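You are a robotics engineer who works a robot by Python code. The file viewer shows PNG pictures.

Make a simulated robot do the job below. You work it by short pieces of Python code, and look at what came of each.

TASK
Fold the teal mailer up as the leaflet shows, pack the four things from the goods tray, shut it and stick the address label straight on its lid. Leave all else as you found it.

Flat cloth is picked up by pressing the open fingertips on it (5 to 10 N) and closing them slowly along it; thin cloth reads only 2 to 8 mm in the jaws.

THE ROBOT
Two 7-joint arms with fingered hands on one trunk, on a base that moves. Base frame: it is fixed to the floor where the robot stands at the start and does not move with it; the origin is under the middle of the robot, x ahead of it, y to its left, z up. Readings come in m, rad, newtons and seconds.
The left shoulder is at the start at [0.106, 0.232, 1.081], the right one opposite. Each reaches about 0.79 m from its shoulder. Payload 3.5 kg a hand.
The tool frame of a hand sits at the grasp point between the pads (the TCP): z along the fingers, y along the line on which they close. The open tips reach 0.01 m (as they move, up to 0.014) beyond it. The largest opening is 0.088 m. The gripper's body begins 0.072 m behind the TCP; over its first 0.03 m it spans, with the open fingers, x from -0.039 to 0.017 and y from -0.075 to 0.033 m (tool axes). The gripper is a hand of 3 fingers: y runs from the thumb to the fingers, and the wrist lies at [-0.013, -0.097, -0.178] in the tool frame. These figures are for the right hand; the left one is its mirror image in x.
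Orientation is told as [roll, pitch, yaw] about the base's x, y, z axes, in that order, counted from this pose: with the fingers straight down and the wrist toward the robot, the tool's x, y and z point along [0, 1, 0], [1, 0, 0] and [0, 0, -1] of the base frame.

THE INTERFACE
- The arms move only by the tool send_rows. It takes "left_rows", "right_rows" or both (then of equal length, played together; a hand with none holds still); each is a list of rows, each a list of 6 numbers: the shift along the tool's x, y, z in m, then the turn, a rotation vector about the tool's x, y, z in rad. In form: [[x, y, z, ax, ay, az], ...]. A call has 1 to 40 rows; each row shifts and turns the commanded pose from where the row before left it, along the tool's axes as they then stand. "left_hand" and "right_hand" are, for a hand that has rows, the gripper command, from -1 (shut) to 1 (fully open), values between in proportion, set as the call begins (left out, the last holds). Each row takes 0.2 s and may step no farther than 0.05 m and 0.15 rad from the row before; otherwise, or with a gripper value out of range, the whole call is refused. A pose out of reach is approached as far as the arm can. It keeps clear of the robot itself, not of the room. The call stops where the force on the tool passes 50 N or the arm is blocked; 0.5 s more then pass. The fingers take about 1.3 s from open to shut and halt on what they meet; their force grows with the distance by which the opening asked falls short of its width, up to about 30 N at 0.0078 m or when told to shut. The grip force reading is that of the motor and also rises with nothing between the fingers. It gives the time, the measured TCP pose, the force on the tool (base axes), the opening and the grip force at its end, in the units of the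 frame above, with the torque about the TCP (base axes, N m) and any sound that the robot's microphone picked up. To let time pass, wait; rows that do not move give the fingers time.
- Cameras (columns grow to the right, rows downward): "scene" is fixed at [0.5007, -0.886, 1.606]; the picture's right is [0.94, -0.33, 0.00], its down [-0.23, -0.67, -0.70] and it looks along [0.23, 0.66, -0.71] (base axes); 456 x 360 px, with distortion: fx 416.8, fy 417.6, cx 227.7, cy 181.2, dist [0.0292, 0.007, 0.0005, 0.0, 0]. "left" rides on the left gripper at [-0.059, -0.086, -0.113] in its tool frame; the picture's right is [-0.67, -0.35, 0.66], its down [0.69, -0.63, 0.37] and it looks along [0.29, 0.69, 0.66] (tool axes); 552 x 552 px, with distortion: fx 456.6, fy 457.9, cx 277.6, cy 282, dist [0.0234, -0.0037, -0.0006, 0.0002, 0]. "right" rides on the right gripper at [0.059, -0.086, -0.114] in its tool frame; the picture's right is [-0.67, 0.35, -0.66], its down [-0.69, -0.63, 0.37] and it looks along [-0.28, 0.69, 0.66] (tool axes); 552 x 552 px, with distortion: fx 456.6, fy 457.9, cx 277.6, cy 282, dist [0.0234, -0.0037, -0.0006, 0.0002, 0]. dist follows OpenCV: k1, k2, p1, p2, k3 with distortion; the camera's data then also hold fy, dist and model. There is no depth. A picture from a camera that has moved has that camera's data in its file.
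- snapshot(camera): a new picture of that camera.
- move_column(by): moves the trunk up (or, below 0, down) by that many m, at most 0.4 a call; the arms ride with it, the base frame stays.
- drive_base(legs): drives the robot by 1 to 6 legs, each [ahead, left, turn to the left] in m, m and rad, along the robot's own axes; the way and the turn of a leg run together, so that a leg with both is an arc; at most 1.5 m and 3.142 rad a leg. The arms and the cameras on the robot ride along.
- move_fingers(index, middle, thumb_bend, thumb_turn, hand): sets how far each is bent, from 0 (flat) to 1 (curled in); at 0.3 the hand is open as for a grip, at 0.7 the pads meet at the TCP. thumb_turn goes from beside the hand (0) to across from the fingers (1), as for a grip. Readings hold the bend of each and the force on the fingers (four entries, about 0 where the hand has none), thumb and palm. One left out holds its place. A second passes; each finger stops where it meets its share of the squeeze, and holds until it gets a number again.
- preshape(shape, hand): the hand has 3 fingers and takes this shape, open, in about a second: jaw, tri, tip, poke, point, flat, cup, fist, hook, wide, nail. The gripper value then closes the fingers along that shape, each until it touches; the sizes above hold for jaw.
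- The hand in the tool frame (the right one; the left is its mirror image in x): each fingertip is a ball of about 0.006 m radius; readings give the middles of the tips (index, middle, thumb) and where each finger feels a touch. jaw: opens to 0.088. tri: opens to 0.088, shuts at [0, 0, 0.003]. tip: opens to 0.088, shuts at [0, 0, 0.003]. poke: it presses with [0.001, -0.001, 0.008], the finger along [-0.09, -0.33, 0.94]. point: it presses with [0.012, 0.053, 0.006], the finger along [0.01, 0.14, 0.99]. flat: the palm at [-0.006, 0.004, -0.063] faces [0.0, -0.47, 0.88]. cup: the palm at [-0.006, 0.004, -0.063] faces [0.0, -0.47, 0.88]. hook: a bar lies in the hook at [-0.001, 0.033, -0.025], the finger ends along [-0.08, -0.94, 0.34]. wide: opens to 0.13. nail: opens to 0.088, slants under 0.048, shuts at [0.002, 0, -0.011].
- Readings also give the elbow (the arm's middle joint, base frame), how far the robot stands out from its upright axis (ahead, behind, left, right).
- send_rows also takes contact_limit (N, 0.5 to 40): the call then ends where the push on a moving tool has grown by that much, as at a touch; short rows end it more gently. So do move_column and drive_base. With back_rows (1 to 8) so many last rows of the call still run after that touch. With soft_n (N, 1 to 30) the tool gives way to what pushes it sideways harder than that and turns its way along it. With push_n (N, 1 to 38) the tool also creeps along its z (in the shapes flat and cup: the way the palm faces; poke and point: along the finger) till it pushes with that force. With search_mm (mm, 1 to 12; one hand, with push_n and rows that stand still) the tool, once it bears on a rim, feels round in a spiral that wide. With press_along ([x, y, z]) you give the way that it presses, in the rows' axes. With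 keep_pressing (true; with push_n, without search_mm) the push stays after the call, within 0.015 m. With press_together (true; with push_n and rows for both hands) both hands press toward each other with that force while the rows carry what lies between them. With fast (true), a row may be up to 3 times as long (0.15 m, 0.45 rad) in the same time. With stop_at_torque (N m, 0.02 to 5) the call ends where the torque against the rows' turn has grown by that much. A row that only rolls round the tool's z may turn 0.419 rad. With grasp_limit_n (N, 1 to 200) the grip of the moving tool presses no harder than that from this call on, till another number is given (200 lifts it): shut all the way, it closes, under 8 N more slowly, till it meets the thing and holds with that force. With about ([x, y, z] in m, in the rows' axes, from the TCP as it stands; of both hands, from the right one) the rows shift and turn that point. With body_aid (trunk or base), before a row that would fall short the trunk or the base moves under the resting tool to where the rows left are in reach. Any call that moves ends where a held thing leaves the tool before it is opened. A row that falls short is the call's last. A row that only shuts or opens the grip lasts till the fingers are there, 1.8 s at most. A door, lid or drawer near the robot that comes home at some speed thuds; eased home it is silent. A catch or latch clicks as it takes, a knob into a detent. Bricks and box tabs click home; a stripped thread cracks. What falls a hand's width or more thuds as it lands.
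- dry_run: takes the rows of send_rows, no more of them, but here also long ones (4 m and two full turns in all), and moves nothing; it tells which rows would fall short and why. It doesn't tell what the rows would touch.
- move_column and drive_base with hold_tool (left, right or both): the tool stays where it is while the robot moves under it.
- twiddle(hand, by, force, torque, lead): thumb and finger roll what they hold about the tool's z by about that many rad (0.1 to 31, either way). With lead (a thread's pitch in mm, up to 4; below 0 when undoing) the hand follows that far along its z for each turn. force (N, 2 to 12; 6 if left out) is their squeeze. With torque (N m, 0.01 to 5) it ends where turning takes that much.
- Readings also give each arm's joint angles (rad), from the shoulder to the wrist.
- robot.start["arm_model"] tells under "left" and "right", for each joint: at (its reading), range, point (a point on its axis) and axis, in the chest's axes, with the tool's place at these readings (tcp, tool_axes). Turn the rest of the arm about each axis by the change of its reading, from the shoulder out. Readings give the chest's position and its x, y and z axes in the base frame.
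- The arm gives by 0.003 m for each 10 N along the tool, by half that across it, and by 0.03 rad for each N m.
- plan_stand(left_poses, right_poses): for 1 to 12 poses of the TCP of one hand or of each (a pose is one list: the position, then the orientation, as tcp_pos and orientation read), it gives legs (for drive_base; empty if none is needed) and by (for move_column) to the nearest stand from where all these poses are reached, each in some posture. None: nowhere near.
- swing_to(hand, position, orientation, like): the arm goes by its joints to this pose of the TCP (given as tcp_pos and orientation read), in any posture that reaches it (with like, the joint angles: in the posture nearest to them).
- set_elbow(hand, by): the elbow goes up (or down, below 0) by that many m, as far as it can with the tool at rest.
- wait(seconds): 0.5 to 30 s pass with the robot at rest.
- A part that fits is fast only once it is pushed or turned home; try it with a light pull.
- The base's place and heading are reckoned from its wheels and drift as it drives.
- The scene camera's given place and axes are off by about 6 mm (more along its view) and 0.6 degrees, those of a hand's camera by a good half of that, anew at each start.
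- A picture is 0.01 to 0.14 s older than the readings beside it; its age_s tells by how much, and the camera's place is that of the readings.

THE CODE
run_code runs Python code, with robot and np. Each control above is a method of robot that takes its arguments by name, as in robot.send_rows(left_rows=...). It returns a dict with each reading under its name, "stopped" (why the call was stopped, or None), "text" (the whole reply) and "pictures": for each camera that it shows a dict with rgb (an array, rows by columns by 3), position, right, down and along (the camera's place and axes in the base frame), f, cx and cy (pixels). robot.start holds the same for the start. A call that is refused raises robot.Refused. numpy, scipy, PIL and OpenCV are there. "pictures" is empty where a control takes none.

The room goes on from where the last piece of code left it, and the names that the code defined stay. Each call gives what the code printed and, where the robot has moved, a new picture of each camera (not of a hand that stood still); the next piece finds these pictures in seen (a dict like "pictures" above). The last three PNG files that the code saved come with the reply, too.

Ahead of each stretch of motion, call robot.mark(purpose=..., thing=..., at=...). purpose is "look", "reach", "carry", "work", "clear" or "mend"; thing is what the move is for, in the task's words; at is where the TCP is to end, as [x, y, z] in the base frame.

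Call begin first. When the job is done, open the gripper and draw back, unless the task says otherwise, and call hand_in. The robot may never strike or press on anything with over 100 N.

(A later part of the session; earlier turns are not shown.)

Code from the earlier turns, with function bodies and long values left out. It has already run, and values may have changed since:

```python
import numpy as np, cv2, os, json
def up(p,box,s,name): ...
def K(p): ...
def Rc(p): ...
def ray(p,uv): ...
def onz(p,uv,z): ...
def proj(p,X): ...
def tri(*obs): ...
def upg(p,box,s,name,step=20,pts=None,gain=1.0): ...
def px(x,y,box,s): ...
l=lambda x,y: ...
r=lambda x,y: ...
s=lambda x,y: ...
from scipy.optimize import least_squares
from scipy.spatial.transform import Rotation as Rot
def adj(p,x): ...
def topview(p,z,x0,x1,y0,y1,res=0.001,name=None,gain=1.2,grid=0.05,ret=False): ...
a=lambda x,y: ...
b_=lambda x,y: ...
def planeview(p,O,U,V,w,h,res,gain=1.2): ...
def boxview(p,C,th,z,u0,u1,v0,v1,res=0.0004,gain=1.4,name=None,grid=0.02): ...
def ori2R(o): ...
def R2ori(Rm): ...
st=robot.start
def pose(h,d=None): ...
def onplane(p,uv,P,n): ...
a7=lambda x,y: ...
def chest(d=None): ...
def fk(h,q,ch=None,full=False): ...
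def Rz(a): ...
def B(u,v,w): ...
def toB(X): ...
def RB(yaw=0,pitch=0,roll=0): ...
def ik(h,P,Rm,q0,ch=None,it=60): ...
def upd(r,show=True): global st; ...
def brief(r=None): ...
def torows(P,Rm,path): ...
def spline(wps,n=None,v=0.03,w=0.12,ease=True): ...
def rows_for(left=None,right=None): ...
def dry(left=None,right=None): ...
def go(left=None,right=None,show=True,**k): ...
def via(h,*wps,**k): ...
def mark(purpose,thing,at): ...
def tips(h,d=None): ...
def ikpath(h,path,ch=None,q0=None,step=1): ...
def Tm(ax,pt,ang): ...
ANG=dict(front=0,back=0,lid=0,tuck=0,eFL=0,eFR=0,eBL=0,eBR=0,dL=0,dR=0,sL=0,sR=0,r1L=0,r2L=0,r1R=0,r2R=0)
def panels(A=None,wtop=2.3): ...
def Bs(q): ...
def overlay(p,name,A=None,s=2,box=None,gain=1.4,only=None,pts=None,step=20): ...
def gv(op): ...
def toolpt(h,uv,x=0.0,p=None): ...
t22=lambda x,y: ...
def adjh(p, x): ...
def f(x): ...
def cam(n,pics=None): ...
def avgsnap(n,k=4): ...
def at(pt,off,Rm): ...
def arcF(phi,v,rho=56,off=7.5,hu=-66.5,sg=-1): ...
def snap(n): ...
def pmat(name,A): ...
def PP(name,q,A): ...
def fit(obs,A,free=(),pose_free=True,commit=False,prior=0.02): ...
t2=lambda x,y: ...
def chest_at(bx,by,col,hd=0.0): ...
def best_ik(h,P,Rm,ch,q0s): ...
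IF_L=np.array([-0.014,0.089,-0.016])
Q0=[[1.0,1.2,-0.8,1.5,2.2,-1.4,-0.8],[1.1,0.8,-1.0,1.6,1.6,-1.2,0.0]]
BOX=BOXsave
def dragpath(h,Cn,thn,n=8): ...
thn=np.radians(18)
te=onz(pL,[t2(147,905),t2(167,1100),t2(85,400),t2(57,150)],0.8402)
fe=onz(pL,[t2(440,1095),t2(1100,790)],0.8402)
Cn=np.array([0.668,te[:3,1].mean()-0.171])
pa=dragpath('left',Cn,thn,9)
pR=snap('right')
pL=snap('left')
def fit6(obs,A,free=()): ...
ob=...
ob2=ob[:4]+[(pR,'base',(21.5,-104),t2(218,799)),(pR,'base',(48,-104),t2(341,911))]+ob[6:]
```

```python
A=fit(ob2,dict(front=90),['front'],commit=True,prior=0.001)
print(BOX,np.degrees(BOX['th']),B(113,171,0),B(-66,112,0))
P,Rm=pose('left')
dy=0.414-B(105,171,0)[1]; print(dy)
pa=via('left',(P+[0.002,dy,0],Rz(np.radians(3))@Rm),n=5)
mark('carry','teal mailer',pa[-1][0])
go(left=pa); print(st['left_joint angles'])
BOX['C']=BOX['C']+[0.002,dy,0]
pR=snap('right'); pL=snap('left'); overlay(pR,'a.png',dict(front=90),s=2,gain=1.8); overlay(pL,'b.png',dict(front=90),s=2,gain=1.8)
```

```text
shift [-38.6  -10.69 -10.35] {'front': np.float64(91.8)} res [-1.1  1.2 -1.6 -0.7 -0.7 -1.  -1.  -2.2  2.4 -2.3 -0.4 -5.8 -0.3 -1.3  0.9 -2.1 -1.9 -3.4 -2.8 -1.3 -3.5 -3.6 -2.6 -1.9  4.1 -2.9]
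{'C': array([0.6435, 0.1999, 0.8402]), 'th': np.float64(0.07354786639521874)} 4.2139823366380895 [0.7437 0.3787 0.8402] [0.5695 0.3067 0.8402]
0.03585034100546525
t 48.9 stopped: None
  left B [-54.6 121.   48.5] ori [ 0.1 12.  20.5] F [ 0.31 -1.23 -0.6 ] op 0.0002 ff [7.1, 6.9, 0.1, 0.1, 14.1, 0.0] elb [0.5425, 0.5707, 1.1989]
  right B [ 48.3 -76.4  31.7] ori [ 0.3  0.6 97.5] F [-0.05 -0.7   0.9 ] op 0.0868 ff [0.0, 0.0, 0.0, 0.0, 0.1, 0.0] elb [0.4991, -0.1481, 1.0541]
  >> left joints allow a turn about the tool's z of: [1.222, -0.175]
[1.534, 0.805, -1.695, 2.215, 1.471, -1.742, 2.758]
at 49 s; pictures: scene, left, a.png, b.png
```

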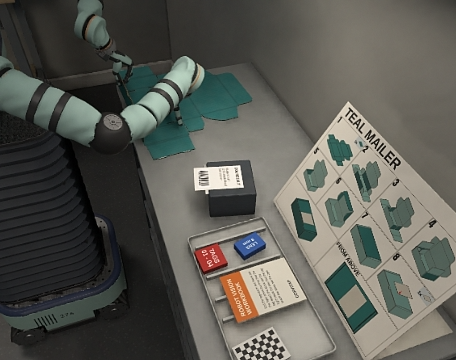

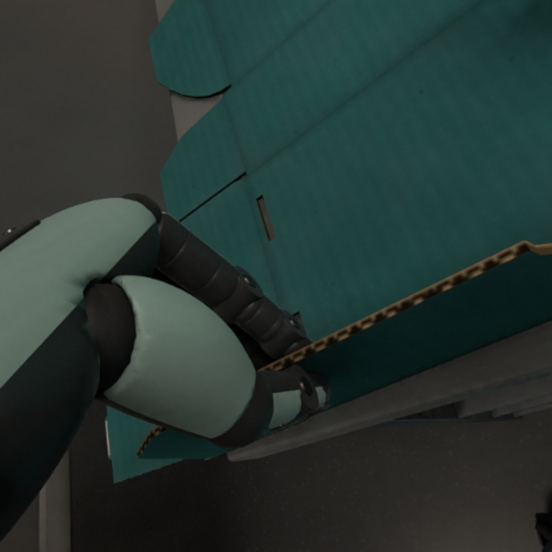

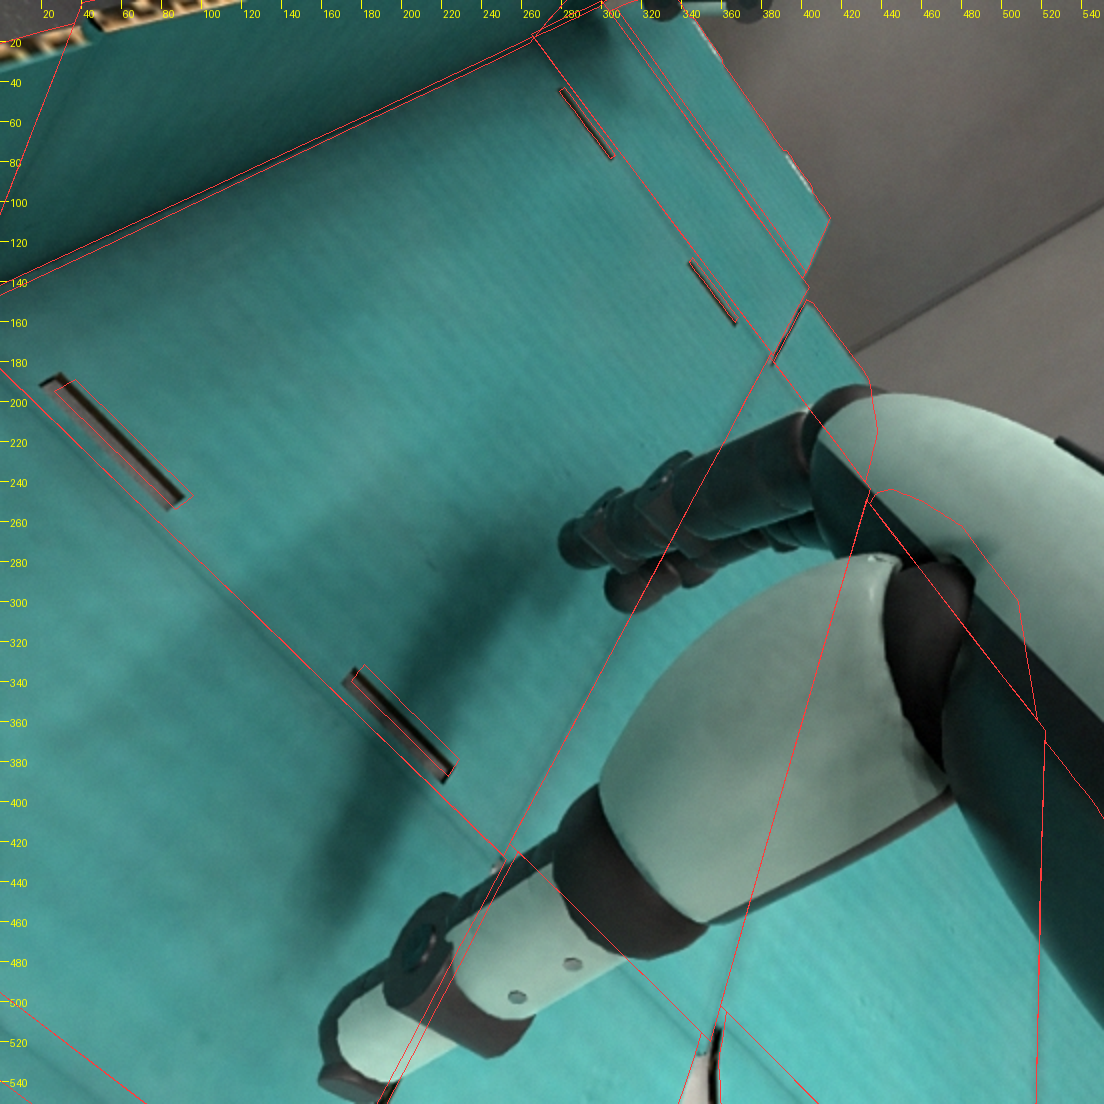

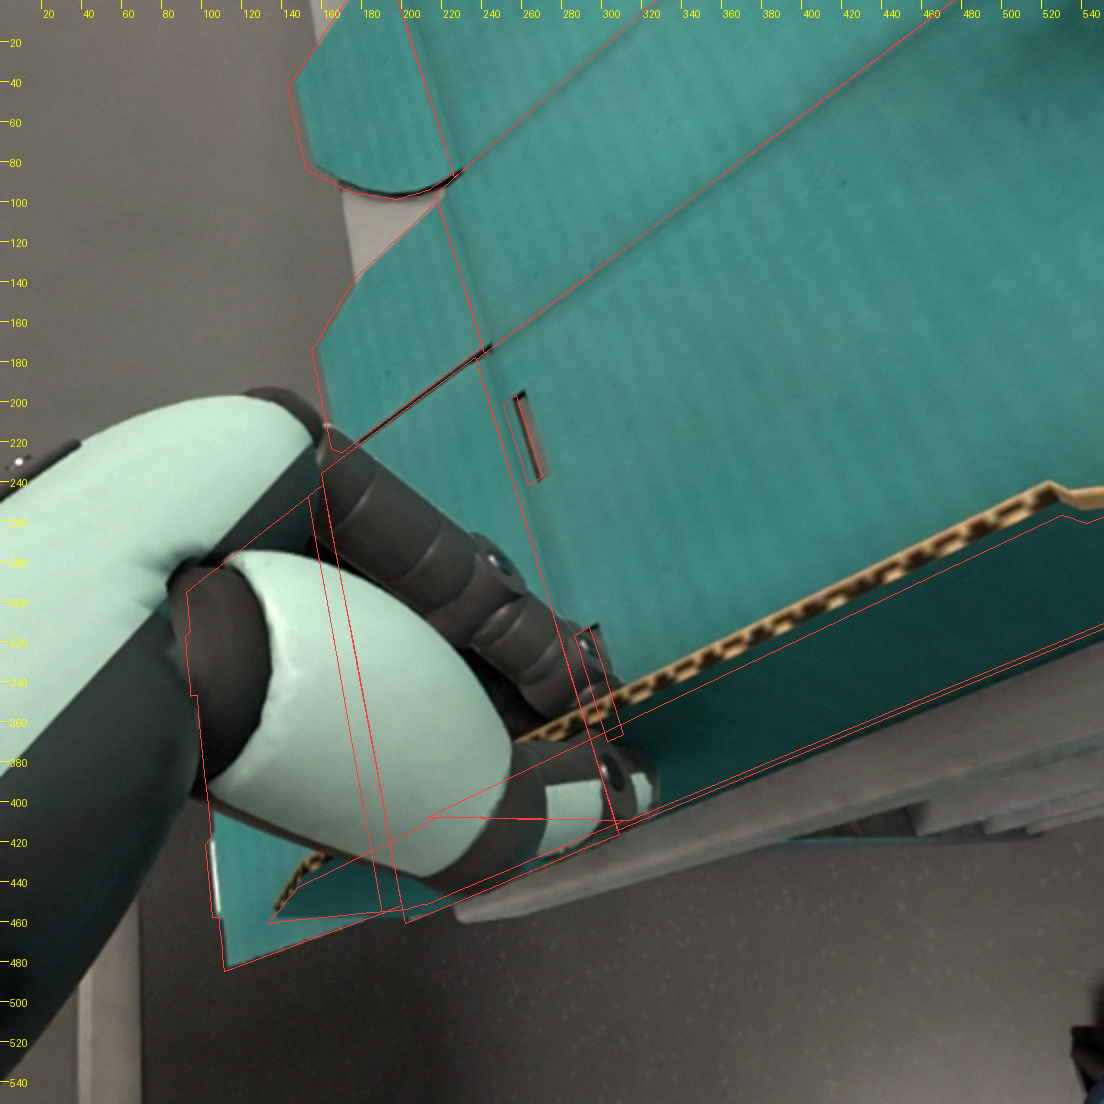

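```python
BOX['C']=B(-0.3,-1.5,0)
keys=[('left','under',*at((110,185,-8),IF_L,RB(-88,28))),('left','in',*at((120,90,7),IF_L,RB(-90,25))),('left','90',*at((74,90,56),IF_L,RB(-95,0))),('left','135',*at((33,85,46),IF_L,RB(-100,-10))),
   ('left','earB',*at((74,155,40),IF_L,RB(-90,5))),('left','earF',*at((-74,155,40),IF_L,RB(-90,5))),('left','earF2',*at((-25,78,40),IF_L,RB(-90,0))),('left','sidetip',*at((0,240,-8),IF_L,RB(-80,28))),('left','pinch',B(0,108,30),RB(-90,0)),('left','pinch30',B(0,90,60),RB(-90,30)),
   ('right','hold',B(-10,-45,12),RB(85,0,0)),('right','hold-25',B(-10,-45,12),RB(85,0,-28))]
for stand in[(0.2077,0.2207,0.11),(0.2077,0.2207,0.07),(0.2077,0.2207,0.04)]:
    print('stand',stand); ch=chest_at(*stand)
    for h,nm,P,Rm in keys:
        e,m,q,el=best_ik(h,P,Rm,ch,Q0); print('  ',h,nm,round(e,3),round(m,2),np.round(q,2),np.round(el,2))
print(chest(),chest_at(0.2077,0.2207,0.11))
```

```text
stand (0.2077, 0.2207, 0.11)
   left under 0.009 0.09 [ 0.96  0.57 -0.64  0.2   2.77 -1.84 -1.51] [0.51 0.56 1.04]
   left in 0.0 0.3 [ 0.93  0.55 -0.66  0.56  2.56 -1.56 -1.35] [0.5  0.56 1.02]
   left 90 0.0 0.63 [ 0.99  0.9  -0.89  1.35  2.23 -1.42 -0.75] [0.49 0.64 1.09]
   left 135 0.0 0.75 [ 1.04  0.95 -0.98  1.55  2.11 -1.46 -0.57] [0.49 0.65 1.1 ]
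   left earB 0.0 0.53 [ 0.83  1.   -0.79  1.31  2.33 -1.38 -0.93] [0.45 0.67 1.07]
   left earF 0.0 0.53 [ 0.47  1.35 -0.75  1.98  2.17 -1.   -0.86] [0.35 0.74 1.11]
   left earF2 0.0 0.63 [ 0.77  1.1  -0.9   1.88  1.95 -1.13 -0.48] [0.42 0.7  1.08]
   left sidetip 0.0 0.15 [ 0.3   0.99 -0.49  1.23  2.72 -1.36 -1.45] [0.34 0.7  1.01]
   left pinch 0.0 0.67 [ 0.88  0.95 -0.95  1.84  1.85 -1.16 -0.33] [0.46 0.66 1.07]
   left pinch30 0.0 0.58 [ 0.59  0.9  -0.66  1.76  2.28 -1.   -0.91] [0.41 0.67 1.02]
   right hold 0.0 0.8 [ 0.97  0.7  -1.04  1.72  1.73 -1.16 -0.23] [ 0.5  -0.15  1.05]
   right hold-25 0.0 0.5 [ 0.77  0.73 -1.01  2.02  0.99 -1.05 -0.11] [ 0.46 -0.17  1.01]
stand (0.2077, 0.2207, 0.07)
   left under 0.0 0.14 [ 0.82  0.79 -0.59  0.76  2.73 -1.67 -1.3 ] [0.47 0.63 0.98]
   left in 0.0 0.32 [ 0.88  0.73 -0.67  0.96  2.54 -1.44 -1.18] [0.49 0.61 0.98]
   left 90 0.0 0.59 [ 1.06  1.01 -0.86  1.49  2.27 -1.45 -0.64] [0.49 0.66 1.06]
   left 135 0.0 0.69 [ 1.13  1.04 -0.95  1.67  2.17 -1.52 -0.47] [0.5  0.66 1.08]
   left earB 0.0 0.5 [ 0.87  1.12 -0.76  1.47  2.36 -1.39 -0.82] [0.45 0.69 1.05]
   left earF 0.0 0.41 [ 0.5   1.48 -0.67  2.1   2.24 -0.99 -0.81] [0.35 0.75 1.1 ]
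   left earF2 0.0 0.5 [ 0.84  1.2  -0.84  2.01  2.   -1.16 -0.38] [0.43 0.71 1.07]
   left sidetip 0.0 0.11 [ 0.26  1.13 -0.43  1.44  2.75 -1.28 -1.4 ] [0.33 0.72 1.  ]
   left pinch 0.0 0.55 [ 0.97  1.04 -0.9   1.97  1.9  -1.2  -0.21] [0.48 0.67 1.05]
   left pinch30 0.0 0.59 [ 0.65  0.99 -0.61  1.91  2.27 -0.97 -0.78] [0.42 0.69 1.  ]
   right hold 0.0 0.66 [ 1.06  0.78 -1.    1.85  1.76 -1.22 -0.1 ] [ 0.52 -0.16  1.02]
   right hold-25 0.0 0.36 [ 0.89  0.8  -0.99  2.15  1.05 -1.15  0.04] [ 0.48 -0.18  0.99]
stand (0.2077, 0.2207, 0.04)
   left under 0.0 0.13 [ 0.79  0.91 -0.57  1.    2.73 -1.59 -1.22] [0.46 0.66 0.96]
   left in 0.0 0.32 [ 0.89  0.83 -0.66  1.14  2.54 -1.39 -1.09] [0.49 0.63 0.96]
   left 90 0.0 0.55 [ 1.11  1.08 -0.82  1.58  2.31 -1.48 -0.55] [0.5  0.67 1.05]
   left 135 0.0 0.63 [ 1.2   1.11 -0.91  1.75  2.23 -1.56 -0.39] [0.51 0.67 1.07]
   left earB 0.0 0.46 [ 0.91  1.2  -0.72  1.57  2.4  -1.4  -0.75] [0.45 0.7  1.04]
   left earF 0.0 0.33 [ 0.51  1.59 -0.6   2.18  2.33 -0.97 -0.8 ] [0.35 0.76 1.1 ]
   left earF2 0.0 0.42 [ 0.9   1.28 -0.79  2.09  2.06 -1.19 -0.32] [0.44 0.72 1.05]
   left sidetip 0.0 0.08 [ 0.22  1.22 -0.36  1.57  2.78 -1.23 -1.36] [0.33 0.74 0.99]
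   left pinch 0.0 0.47 [ 1.04  1.1  -0.87  2.04  1.96 -1.24 -0.13] [0.49 0.68 1.03]
   left pinch30 0.0 0.51 [ 0.69  1.06 -0.56  2.    2.27 -0.97 -0.68] [0.43 0.69 0.98]
   right hold 0.0 0.57 [ 1.14  0.83 -0.97  1.94  1.8  -1.26 -0.  ] [ 0.53 -0.17  1.01]
   right hold-25 0.0 0.27 [ 0.99  0.85 -0.98  2.24  1.12 -1.23  0.14] [ 0.51 -0.19  0.98]
(array([0.2071, 0.2191, 1.1872]), array([[ 0.9949,  0.0015,  0.101 ],
       [-0.0014,  1.    , -0.0003],
       [-0.101 ,  0.0001,  0.9949]])) (array([0.2137, 0.2207, 1.1827]), array([[ 0.9945,  0.    ,  0.1045],
       [ 0.    ,  1.    ,  0.    ],
       [-0.1045,  0.    ,  0.9945]]))
at 49 s; pictures: none, as the robot has not moved
```

```python
mark('reach','teal mailer floor',B(0,-45,12))
upd(robot.move_column(by=-0.05,hold_tool='both'))
RH=RB(88,-1.5,-27)
pa=via('right',(B(10,-60,26),RB(89,-1,-16)),(B(0,-44,15),RH),v=0.015,w=0.1)
go(right=pa)
def press(h,N,n=3,first=0.0,**k):
    P,Rm=pose(h); d=Rm.T@np.array([0,0,-1.])
    rows=([[float(x) for x in d*first]+[0,0,0]] if first else [])+[[0]*6]*n
    return upd(robot.send_rows(**{h+'_rows':rows},push_n=N,press_along=[float(x) for x in d],keep_pressing=True,**k))
mark('work','teal mailer floor, hold down',B(0,-45,11))
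press('right',20,first=0.003); print(tips('right'),st['right_fingertips'])
```

```text
t 50.4 stopped: None
  left B [-58.6  87.   49.4] ori [ 0.1 11.9 20.6] F [-0.49  0.14 -0.1 ] op 0.0001 ff [6.3, 7.5, 0.0, 0.0, 14.0, 0.0] elb [0.5556, 0.5769, 1.1852]
  right B [  44.  -110.9   32.4] ori [ 0.2  0.6 97.5] F [-0.28  0.22  0.6 ] op 0.0868 ff [0.1, 0.0, 0.1, 0.1, 0.0, 0.1] elb [0.5139, -0.1665, 1.0263]
t 52.4 stopped: None
  left B [-59.2  86.4  48.5] ori [ 0.1 12.  20.6] F [-0.78  0.36 -0.1 ] op 0.0001 ff [6.1, 7.4, 0.1, 0.0, 14.4, 0.0] elb [0.5556, 0.5769, 1.1852]
  right B [  0.1 -43.4  16.8] ori [-26.9   1.4  92.1] F [ 1.56 -0.62  0.3 ] op 0.0868 ff [0.0, 0.0, 0.0, 0.0, 1.7, 0.1] elb [0.4805, -0.1703, 0.9673]
  >> right joints allow a turn about the tool's z of: [1.745, -2.443]
t 53.7 stopped: None
  left B [-61.   86.9  47.9] ori [ 0.1 12.  20.6] F [-3.07  3.23  0.1 ] op 0.0001 ff [6.5, 5.5, 0.0, 0.0, 14.9, 0.0] elb [0.5545, 0.573, 1.1797]
  right B [  0.6 -43.    9.4] ori [-26.7   0.5  92.4] F [ 1.06 -3.29 18.3 ] op 0.0821 ff [14.4, 0.1, 0.0, 0.0, 3.2, 0.0] elb [0.4759, -0.1689, 0.9691]
  >> right joints allow a turn about the tool's z of: [1.745, -2.269]
[[  0.7813   5.5091   6.948 ]
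 [ 12.5128   6.0765  10.8133]
 [ -1.1135 -93.3656   9.0036]] [[0.0021, 0.0485, 0.0012], [-0.0101, 0.0494, 0.003], [0.0005, -0.0504, 0.0007]]
at 54 s; pictures: scene, right
```

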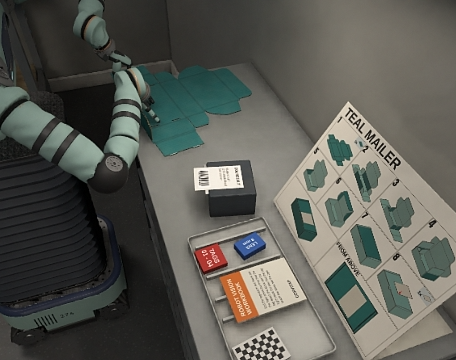

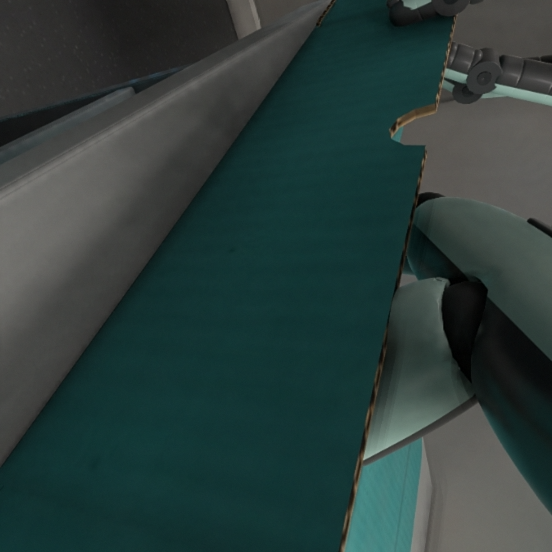

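```python
P,Rm=pose('left')
mark('clear','teal mailer front wall',B(-40,130,115))
upd(robot.send_rows(left_rows=[[0]*6]*2,left_hand=gv(0.045)),False)
pa=via('left',(P+[0,0,0.035],Rm),(B(-45,115,112),RB(-5,-6)),(B(20,200,120),RB(-50,5)),(B(95,275,85),RB(-88,20)),v=0.03,w=0.13)
print(len(pa)); ikpath('left',pa,step=4)
mark('reach','teal mailer back wall',pa[-1][0])
go(left=pa)
upd(robot.move_fingers(index=0.0,middle=0.95,thumb_bend=0.6,hand='left'))
print(st['left_fingertips'],st['left_bend']); print(tips('left'))
pL=snap('left'); overlay(pL,'b.png',dict(front=92),s=2,gain=1.8)
```

```text
21
0 [ 1.75  0.9  -1.61  2.34  1.72 -1.82  2.8 ] 0.0 0.0 [0.55 0.58 1.2 ]
4 [ 1.74  1.06 -1.5   2.43  1.66 -1.78  2.48] 0.0 0.0 [0.53 0.62 1.21]
8 [ 1.51  1.37 -1.33  2.46  1.38 -1.35  1.68] 0.0 0.0 [0.46 0.69 1.19]
12 [ 1.37  1.61 -1.31  2.25  1.63 -0.71  0.46] 0.0 0.0 [0.39 0.73 1.2 ]
16 [ 1.15  1.56 -1.16  1.83  2.62 -0.82 -0.83] 0.0 0.0 [0.4  0.73 1.17]
20 [ 0.93  1.27 -0.8   1.35  2.84 -1.45 -1.03] 0.0 0.0 [0.43 0.71 1.09]
t 61.8 stopped: None
  left B [ 96.1 275.2  84. ] ori [ -0.1 -20.1 -83.4] F [-0.13 -0.39  0.5 ] op 0.0445 ff [0.0, 0.0, 0.0, 0.0, 0.0, 0.1] elb [0.4318, 0.7132, 1.0915]
  right B [  1.1 -43.6  11.1] ori [-27.3   0.3  91.8] F [ 2.14 -6.37 20.9 ] op 0.078 ff [16.7, 0.0, 0.0, 0.1, 3.4, 0.0] elb [0.4739, -0.1688, 0.9642]
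  >> left joints allow a turn about the tool's z of: [0.524, -1.047]
t 63.1 stopped: None
  left B [ 96.5 274.9  84.1] ori [ -0.1 -20.1 -83.4] F [0.03 0.4  0.5 ] op 0.0658 ff [0.1, 0.0, 0.0, 0.0, 0.0, 0.0] elb [0.432, 0.7083, 1.0918]
  right B [  0.7 -43.7  11.1] ori [-27.3   0.3  92. ] F [ 2.41 -6.7  20.3 ] op 0.078 ff [16.6, 0.0, 0.0, 0.1, 3.3, 0.0] elb [0.4739, -0.1688, 0.9642]
[[-0.0082, 0.0622, -0.0051], [0.0089, 0.0002, -0.0083], [-0.0017, -0.0183, 0.0027]] [0.2, 0.76, 0.54, 1.0]
[[ 90.6724 217.9581 110.2344]
 [105.3178 277.9397  91.9486]
 [ 94.1435 291.1039  75.2919]]
at 63 s; pictures: scene, right, left, b.png
```

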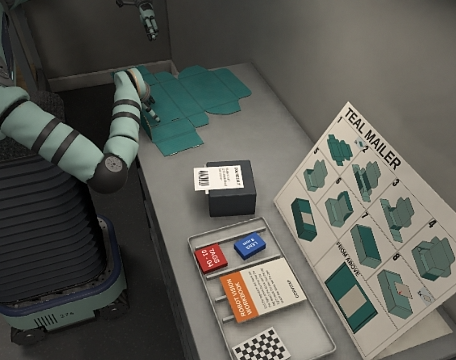

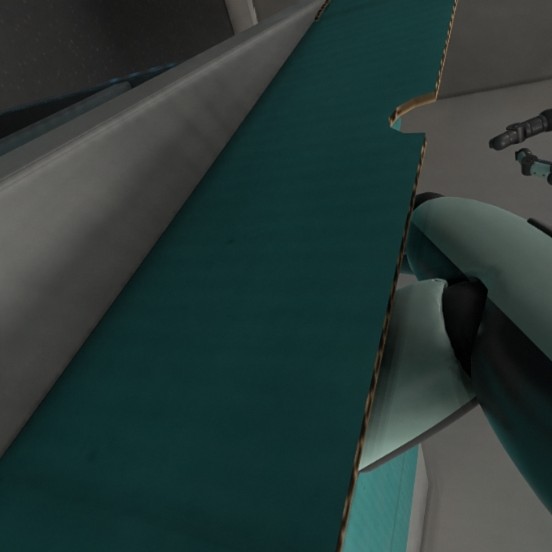

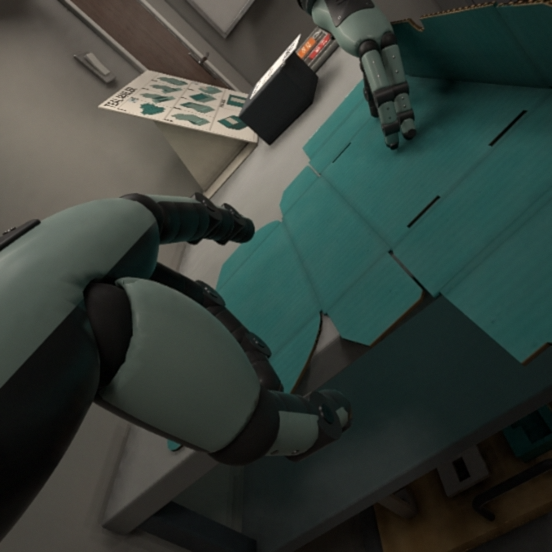

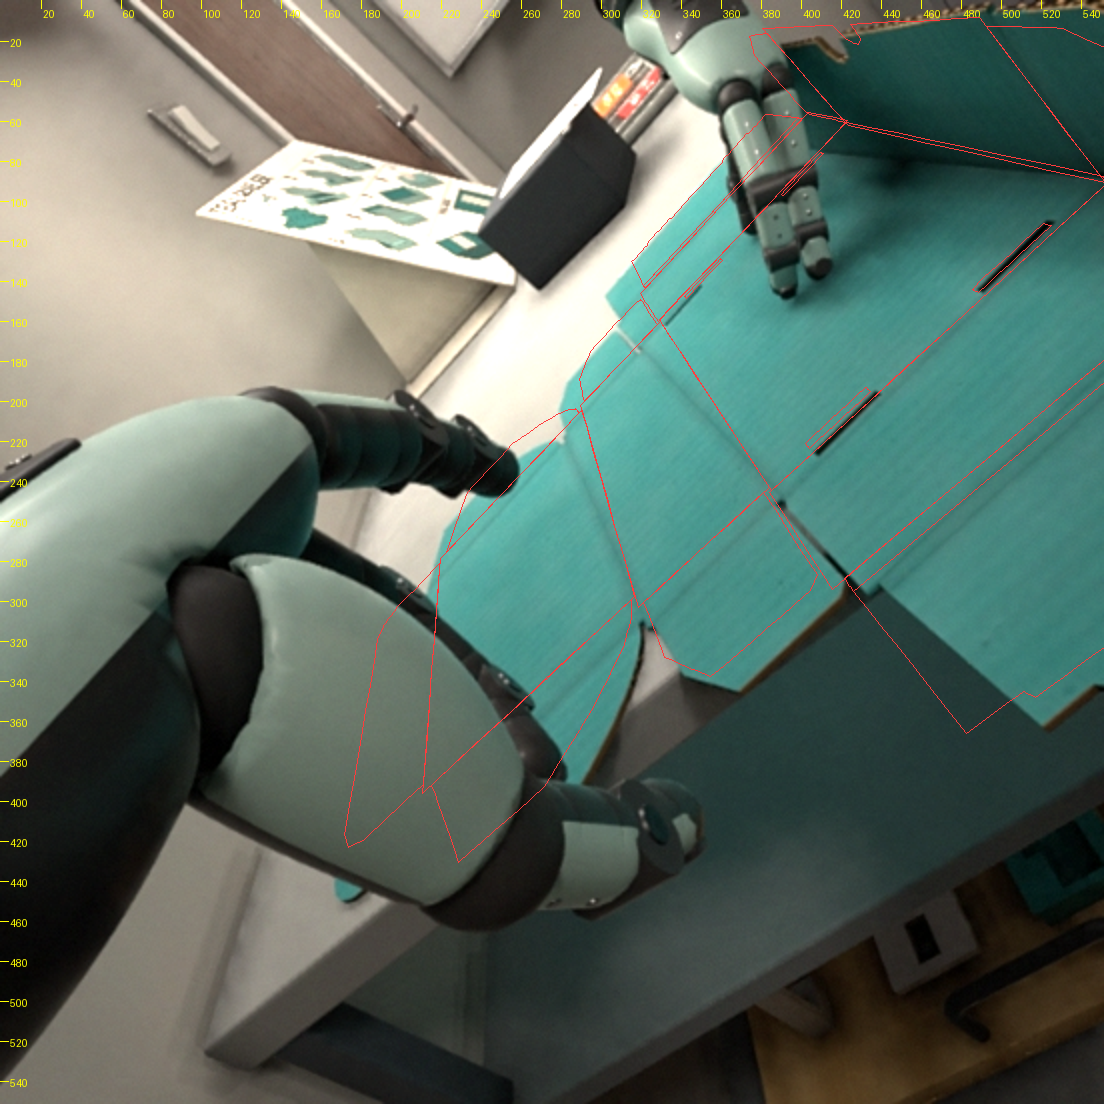

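```python
pL=avgsnap('left',2); pR=snap('right')
ob=[(pL,'base',(-48,106.2),t2(1047,225)),(pL,'base',(-21.5,106.2),t2(979,291)),(pL,'base',(21.5,106.2),t2(878,393)),(pL,'base',(48,106.2),t2(817,453)),(pL,'base',(21.5,-106.2),t2(701,286)),(pL,'base',(48,-106.2),t2(665,324)),(pL,'iL',(60.5,246),t2(1043,724)),(pL,'eBL',(113,171),t2(740,688)),(pL,'base',(68.3,110),t2(780,502)),(pL,'base',(68.3,-110),t2(640,353)),(pL,'iR',(60.5,-246),t2(606,297))]
A=fit(ob,dict(front=92),commit=True,prior=0.001); print(BOX,np.degrees(BOX['th'])); fit6(ob,dict(front=92))
brief(); print(tips('right'),B(113,171,0),B(-66,112,0))
overlay(pL,'a.png',dict(front=92),s=2,gain=1.8); overlay(pR,'b.png',dict(front=92),s=2,gain=1.8)
upg(pL,(290,0,480,170),6,'c.png',gain=2)
```

```text
shift [7.87 5.32 4.92] {} res [ 1.4 -1.2  1.2 -0.3 -0.2  0.1  0.3 -0.1 -0.1  0.6  0.5  0.7 -0.9 -0.5 -0.7  1.2 -1.3 -0.6 -0.6 -0.3 -0.9  0.6]
{'C': array([0.6532, 0.2396, 0.8402]), 'th': np.float64(0.15948716648476635)} 9.137941526077425
xyz,rollu,pitchv,yaw [ 0.07 -1.97 -0.73 -0.27  0.31 -0.06] {} res [ 0.5 -0.6  0.7  0.2 -0.1  0.5  0.7  0.2 -0.2  0.2  0.6  0.4 -0.9 -0.6  0.7  1.  -0.6 -0.4 -0.4 -0.6 -1.   0. ]
t 63.1 stopped: None
  left B [111.1 261.6  84.1] ori [ -0.1 -20.1 -83.4] F [0.06 0.39 0.5 ] op 0.0658 ff [0.1, 0.0, 0.0, 0.0, 0.0, 0.0] elb [0.432, 0.7083, 1.0918]
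  right B [-11.6 -47.6  11.1] ori [-27.3   0.3  92. ] F [ 1.83 -6.88 20.3 ] op 0.078 ff [16.6, 0.0, 0.0, 0.1, 3.3, 0.0] elb [0.4739, -0.1688, 0.9642]
[[ -9.5164   3.5091   7.1693]
 [  4.8172   0.1197  12.8146]
 [-17.8252 -94.1057   9.8097]] [0.7376 0.4263 0.8402] [0.5703 0.3396 0.8402]
at 66 s; pictures: a.png, b.png, c.png
```

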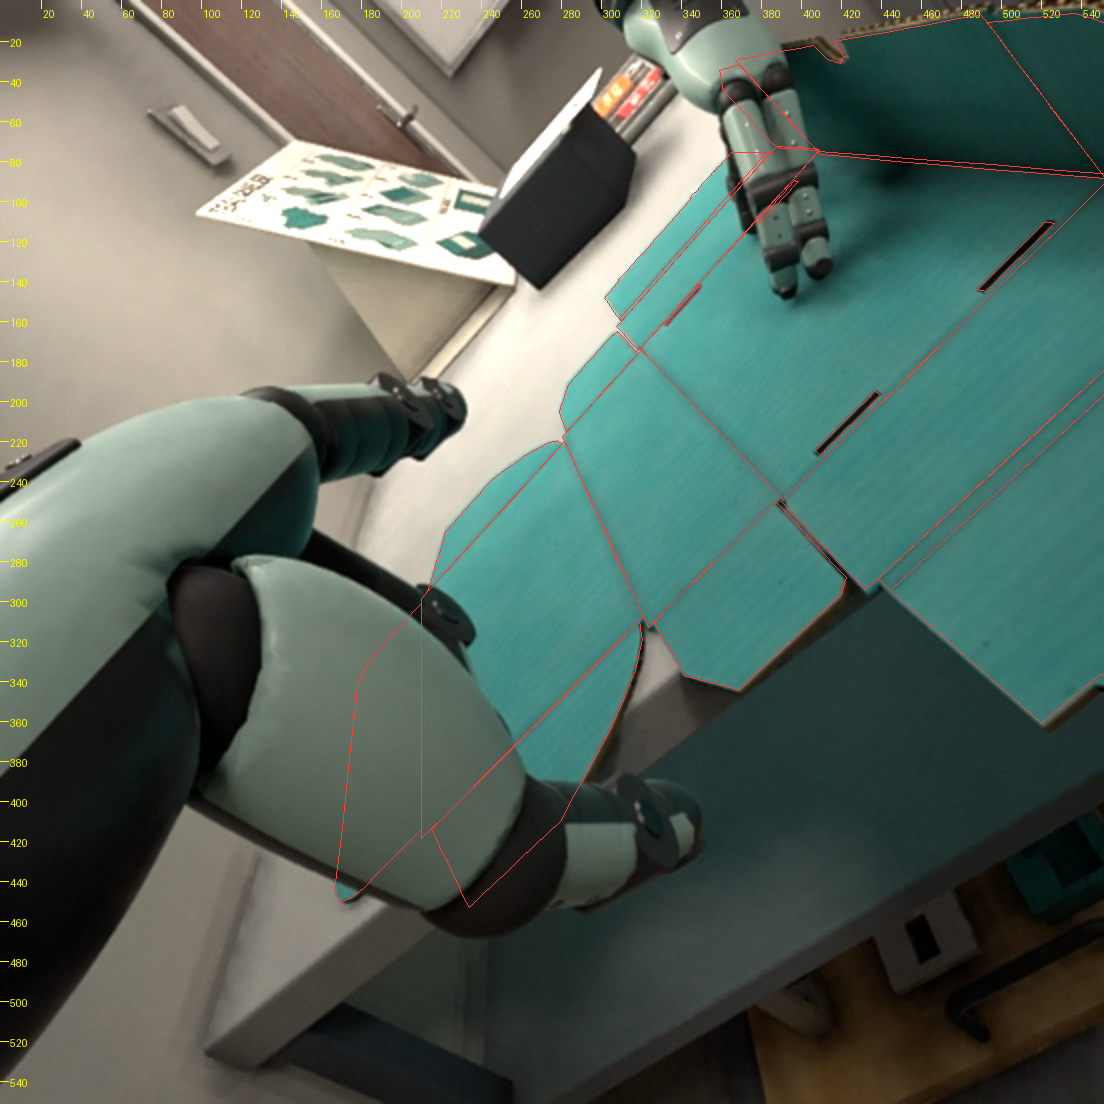

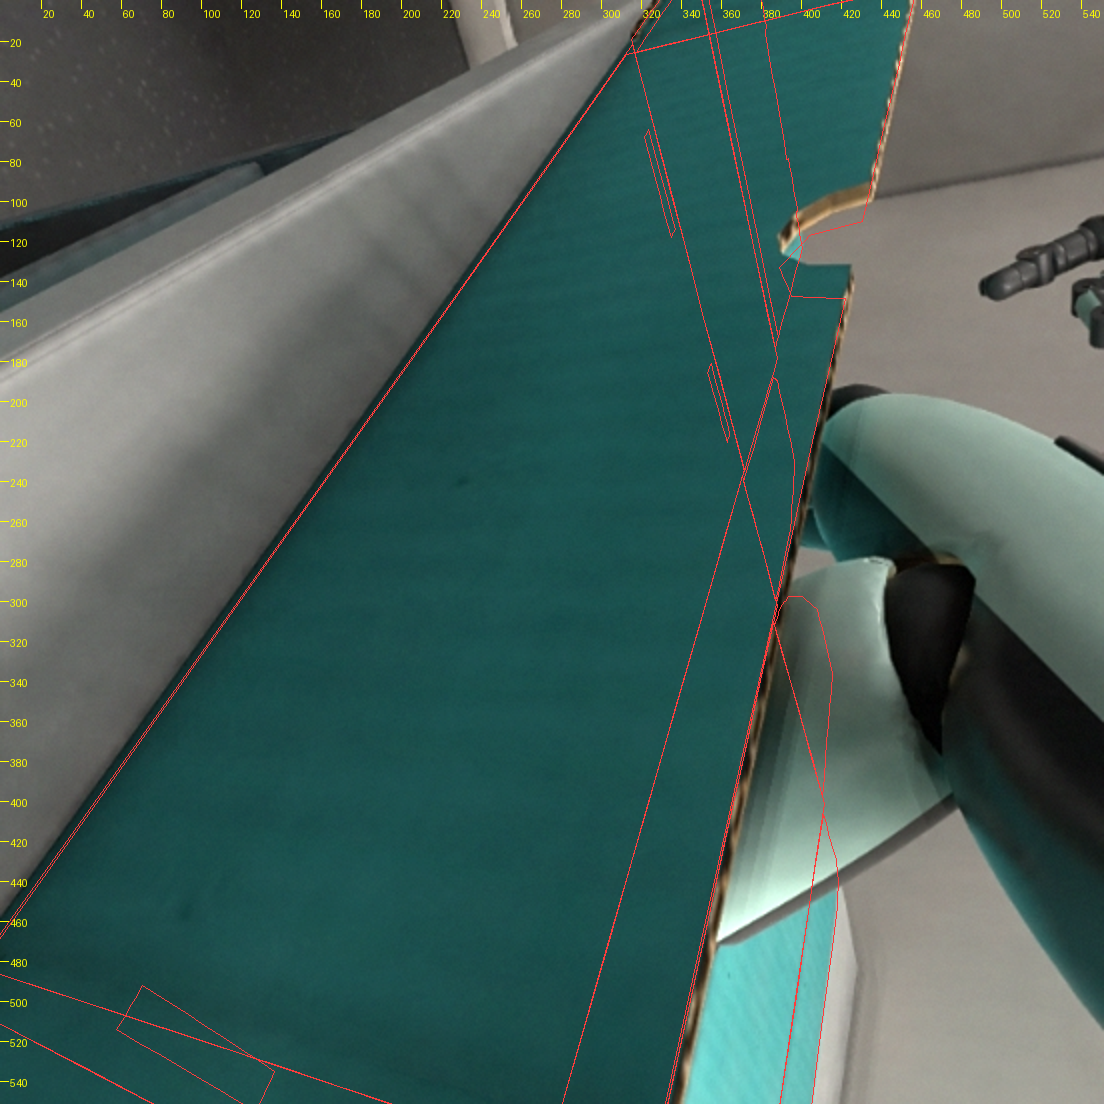

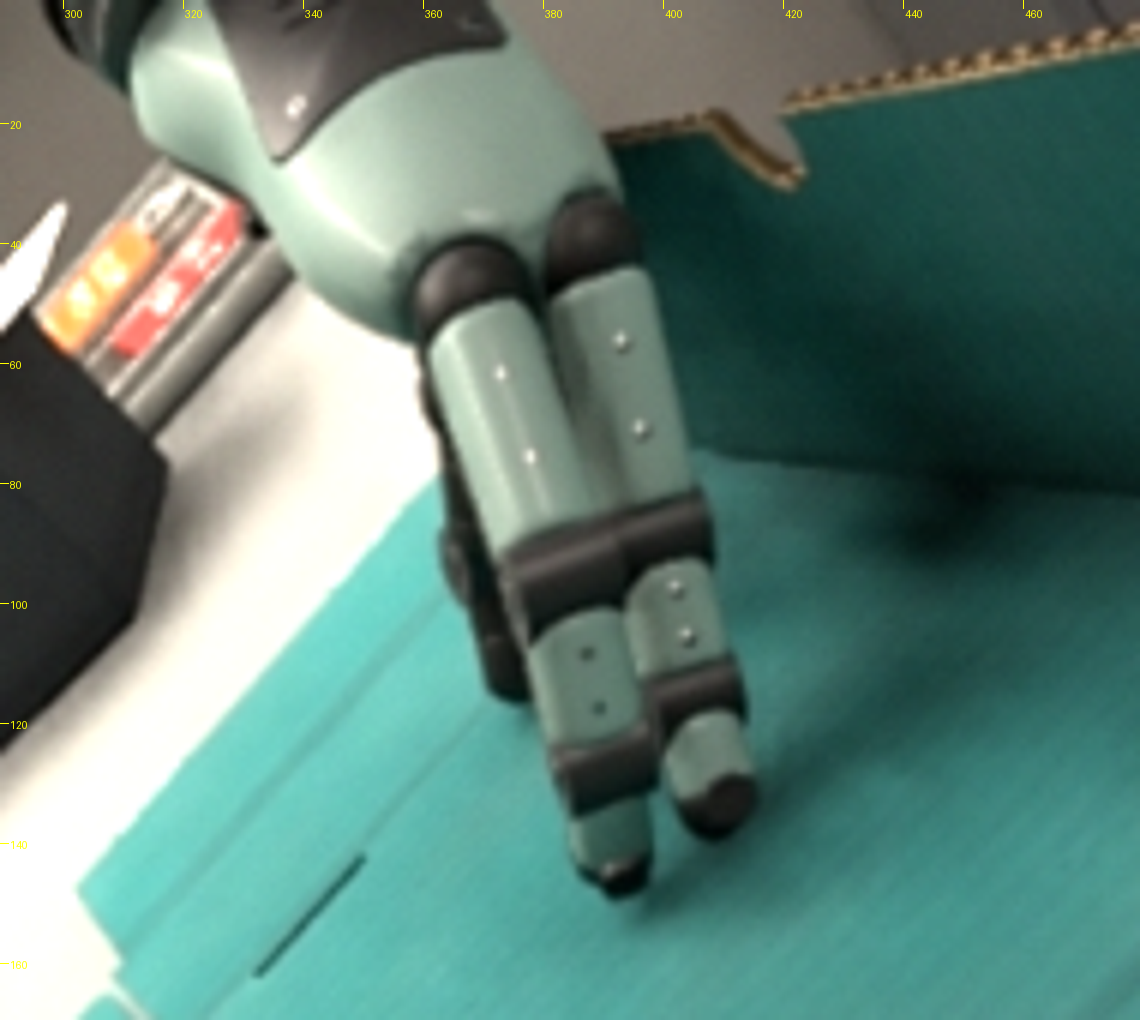

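```python
P,Rm=pose('right'); piv=B(*tips('right')[0]); ax=Rz(BOX['th'])@np.array([1.,0,0])
pa=[]
for a in (1.5,3.0):
    Rr=Rot.from_rotvec(ax*np.radians(a)).as_matrix(); pa.append((piv+Rr@(P-piv),Rr@Rm))
d=Rm.T@np.array([0,0,-1.])
mark('work','teal mailer floor, hold down',pa[-1][0])
upd(robot.send_rows(right_rows=rows_for(right=pa)['right_rows']+[[0]*6],push_n=22,press_along=[float(x) for x in d],keep_pressing=True)); print(tips('right'))
print(st['left_fingertips'],st['left_bend'])
IF_L=np.array(st['left_fingertips'][0])
pa=via('left',at((112,200,45),IF_L,RB(-90,25)),at((112,192,5),IF_L,RB(-90,28)),at((112,186,-10),IF_L,RB(-90,28)),v=0.02)
ikpath('left',pa,step=3); dry(left=pa)
```

```text
t 66.7 stopped: None
  left B [110.5 261.9  84.7] ori [ -0.1 -20.1 -83.4] F [ 0.17 -0.23 -0.2 ] op 0.0887 ff [0.0, 0.0, 0.1, 0.0, 0.0, 0.0] elb [0.432, 0.7083, 1.0918]
  right B [-11.2 -46.8  10.7] ori [-27.2  -1.   91.6] F [ 0.16 -1.54 21.3 ] op 0.0778 ff [8.0, 0.1, 0.1, 0.0, 14.2, 0.0] elb [0.4695, -0.1694, 0.9621]
  >> right joints allow a turn about the tool's z of: [1.745, -5.061]
[[-10.3423   4.3361   7.0738]
 [  5.5874   0.795   13.4804]
 [-16.7846 -92.8377  10.6322]]
[[-0.0097, 0.0818, -0.0222], [0.0083, -0.0103, -0.041], [-0.001, -0.0183, 0.0019]] [0.0, 0.95, 0.6, 1.0]
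0 [ 0.92  1.24 -0.8   1.31  2.84 -1.44 -1.06] 0.0 0.0 [0.43 0.71 1.08]
3 [ 0.86  1.16 -0.79  1.21  2.84 -1.44 -1.15] 0.0 0.0 [0.44 0.7  1.05]
6 [ 0.81  1.04 -0.76  1.06  2.84 -1.47 -1.27] 0.0 0.0 [0.44 0.68 1.02]
9 [ 0.79  0.92 -0.73  0.91  2.84 -1.51 -1.35] 0.0 0.0 [0.45 0.66 0.99]
10 [ 0.79  0.89 -0.74  0.88  2.84 -1.51 -1.37] 0.0 0.0 [0.45 0.65 0.99]
every row is in reach
left fingertips at the last pose, as now bent (base frame): [[0.735, 0.44, 0.831], [0.738, 0.532, 0.804], [0.732, 0.518, 0.763]]
at 67 s; pictures: scene, left
```

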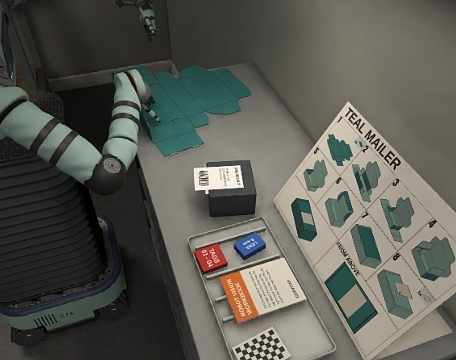

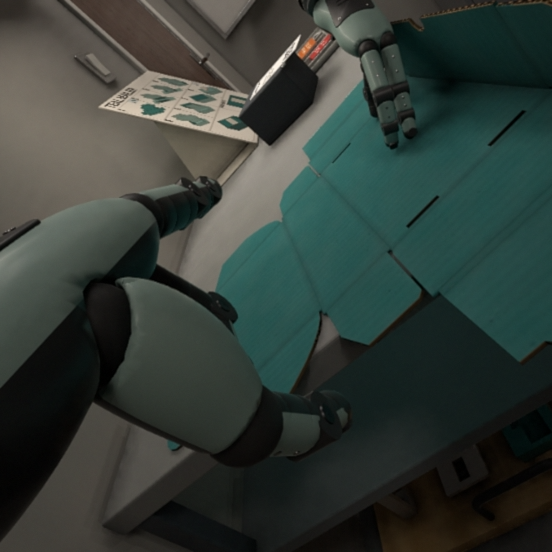

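```python
print(toolpt('left',(222,305),0.005,cam('left')))
R28=RB(-90,28)
pa=via('left',at((108,200,45),IF_L,RB(-90,25)),at((106,192,5),IF_L,R28),at((106,184,-11),IF_L,R28),at((107,160,-10),IF_L,R28),v=0.02)
mark('reach','teal mailer back wall',pa[-1][0])
go(left=pa); print(tips('left'))
overlay(snap('left'),'a.png',dict(front=92),s=2,gain=1.8)
```

```text
[  5.   22.5 -23.9]
t 69.9 stopped: None
  left B [118.2 222.3 -65.7] ori [  0.1 -27.7 -81. ] F [-0.48  0.79  0.2 ] op 0.0891 ff [0.0, 0.1, 0.0, 0.0, 0.0, 0.0] elb [0.4367, 0.6307, 0.9501]
  right B [-13.2 -46.2   9.5] ori [-27.   -0.6  91.8] F [-0.62 -0.1  21.5 ] op 0.0778 ff [6.9, 0.0, 0.1, 0.1, 14.9, 0.0] elb [0.472, -0.1707, 0.9638]
  >> left joints allow a turn about the tool's z of: [0.873, -1.047]
[[107.9909 158.3348  -7.5537]
 [126.5196 250.4778 -34.1947]
 [117.2279 237.6171 -75.8981]]
at 70 s; pictures: scene, left, a.png
```

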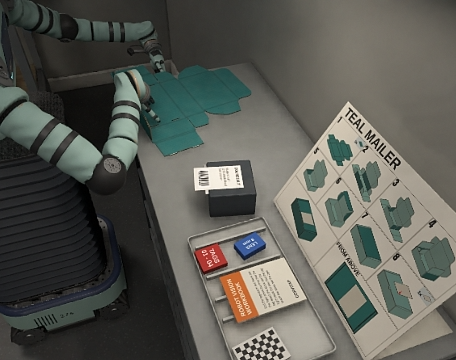

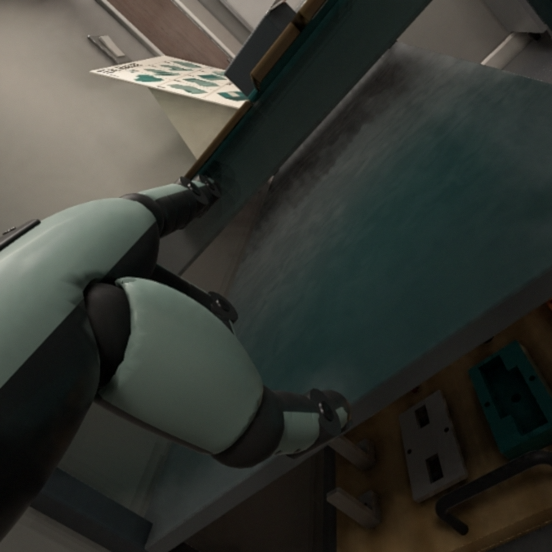

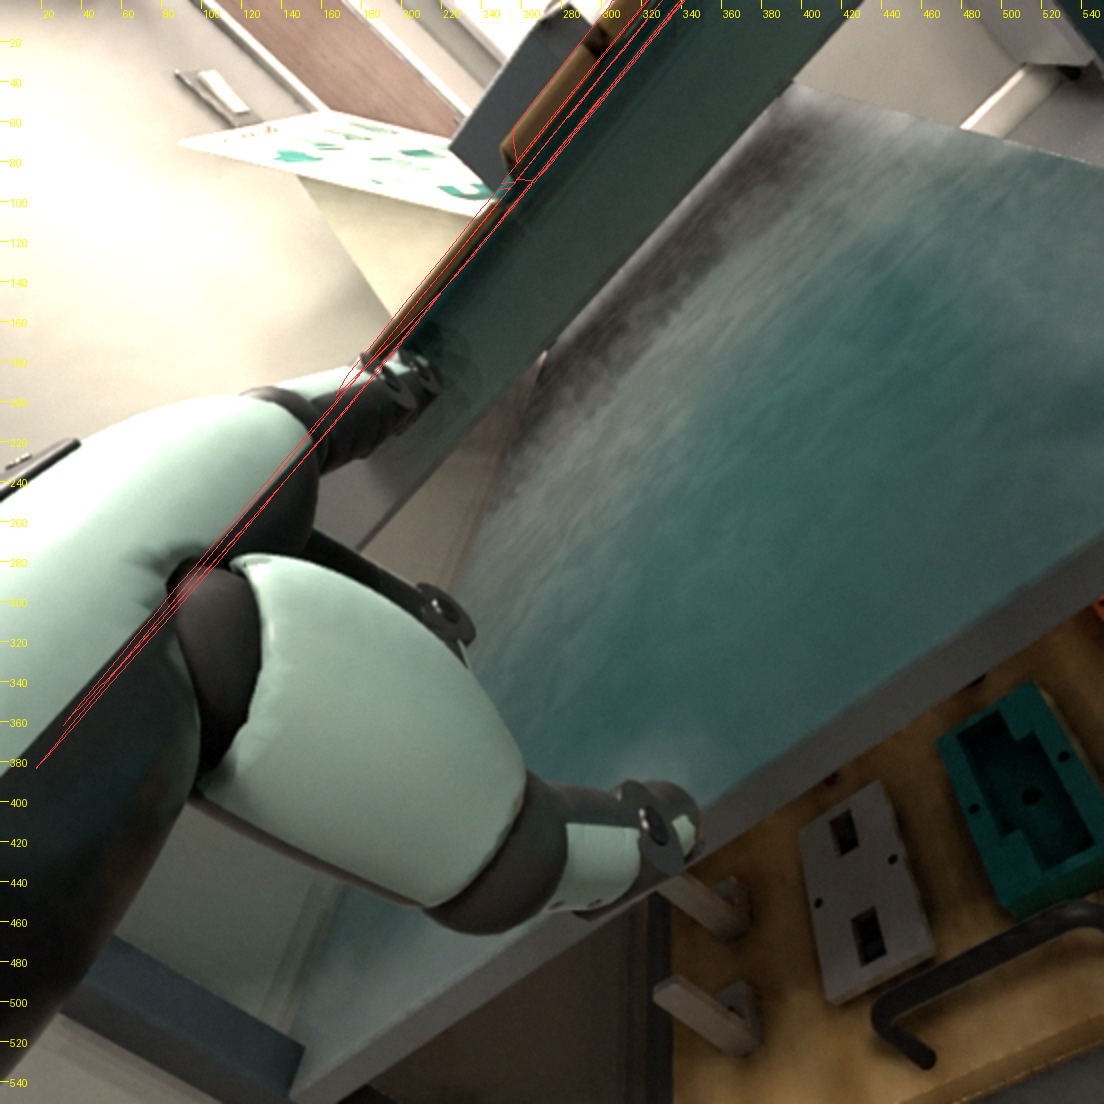

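```python
def arcB(phi,v,rho=54,off=7.5): return arcF(phi,v,rho,off,66.5,1)
pa=via('left',at((109,152,3),IF_L,R28),at((111,144,10),IF_L,R28),at((114,125,11),IF_L,R28),at((117,103,11),IF_L,R28),v=0.012,ease=False)
pa+=[at(arcB(a,v),IF_L,RB(y,p)) for a,v,y,p in((24,96,-90,28),(33,92,-91,27),(42,90,-92,25))]
mark('work','teal mailer back wall',pa[-1][0])
go(left=pa+[pa[-1]]); print(tips('left'),st['left_fingertips'])
overlay(snap('left'),'a.png',dict(front=92,back=42),s=2,gain=1.8)
overlay(snap('scene'),'b.png',dict(front=92,back=42),box=(80,10,300,190),s=5,gain=1.5)
```

```text
t 72.7 stopped: None
  left B [121.8 154.2 -25.4] ori [ -0.1 -25.4 -82.8] F [-0.64  0.41  3.1 ] op 0.0839 ff [2.0, 0.0, 0.1, 0.0, 0.1, 0.0] elb [0.4563, 0.6221, 0.9598]
  right B [-13.  -46.4   9.4] ori [-27.2  -0.6  91.7] F [-0.25  0.34 20.9 ] op 0.0778 ff [6.8, 0.0, 0.0, 0.0, 14.7, 0.1] elb [0.472, -0.1707, 0.9638]
  >> left joints allow a turn about the tool's z of: [3.142, -0.873]
[[105.3676  92.1664  24.7341]
 [131.0786 180.7646   7.1927]
 [121.3529 169.8958 -34.9757]] [[-0.0143, 0.078, -0.0184], [0.0083, -0.0103, -0.041], [-0.001, -0.0183, 0.0019]]
at 75 s; pictures: scene, left, a.png, b.png
```

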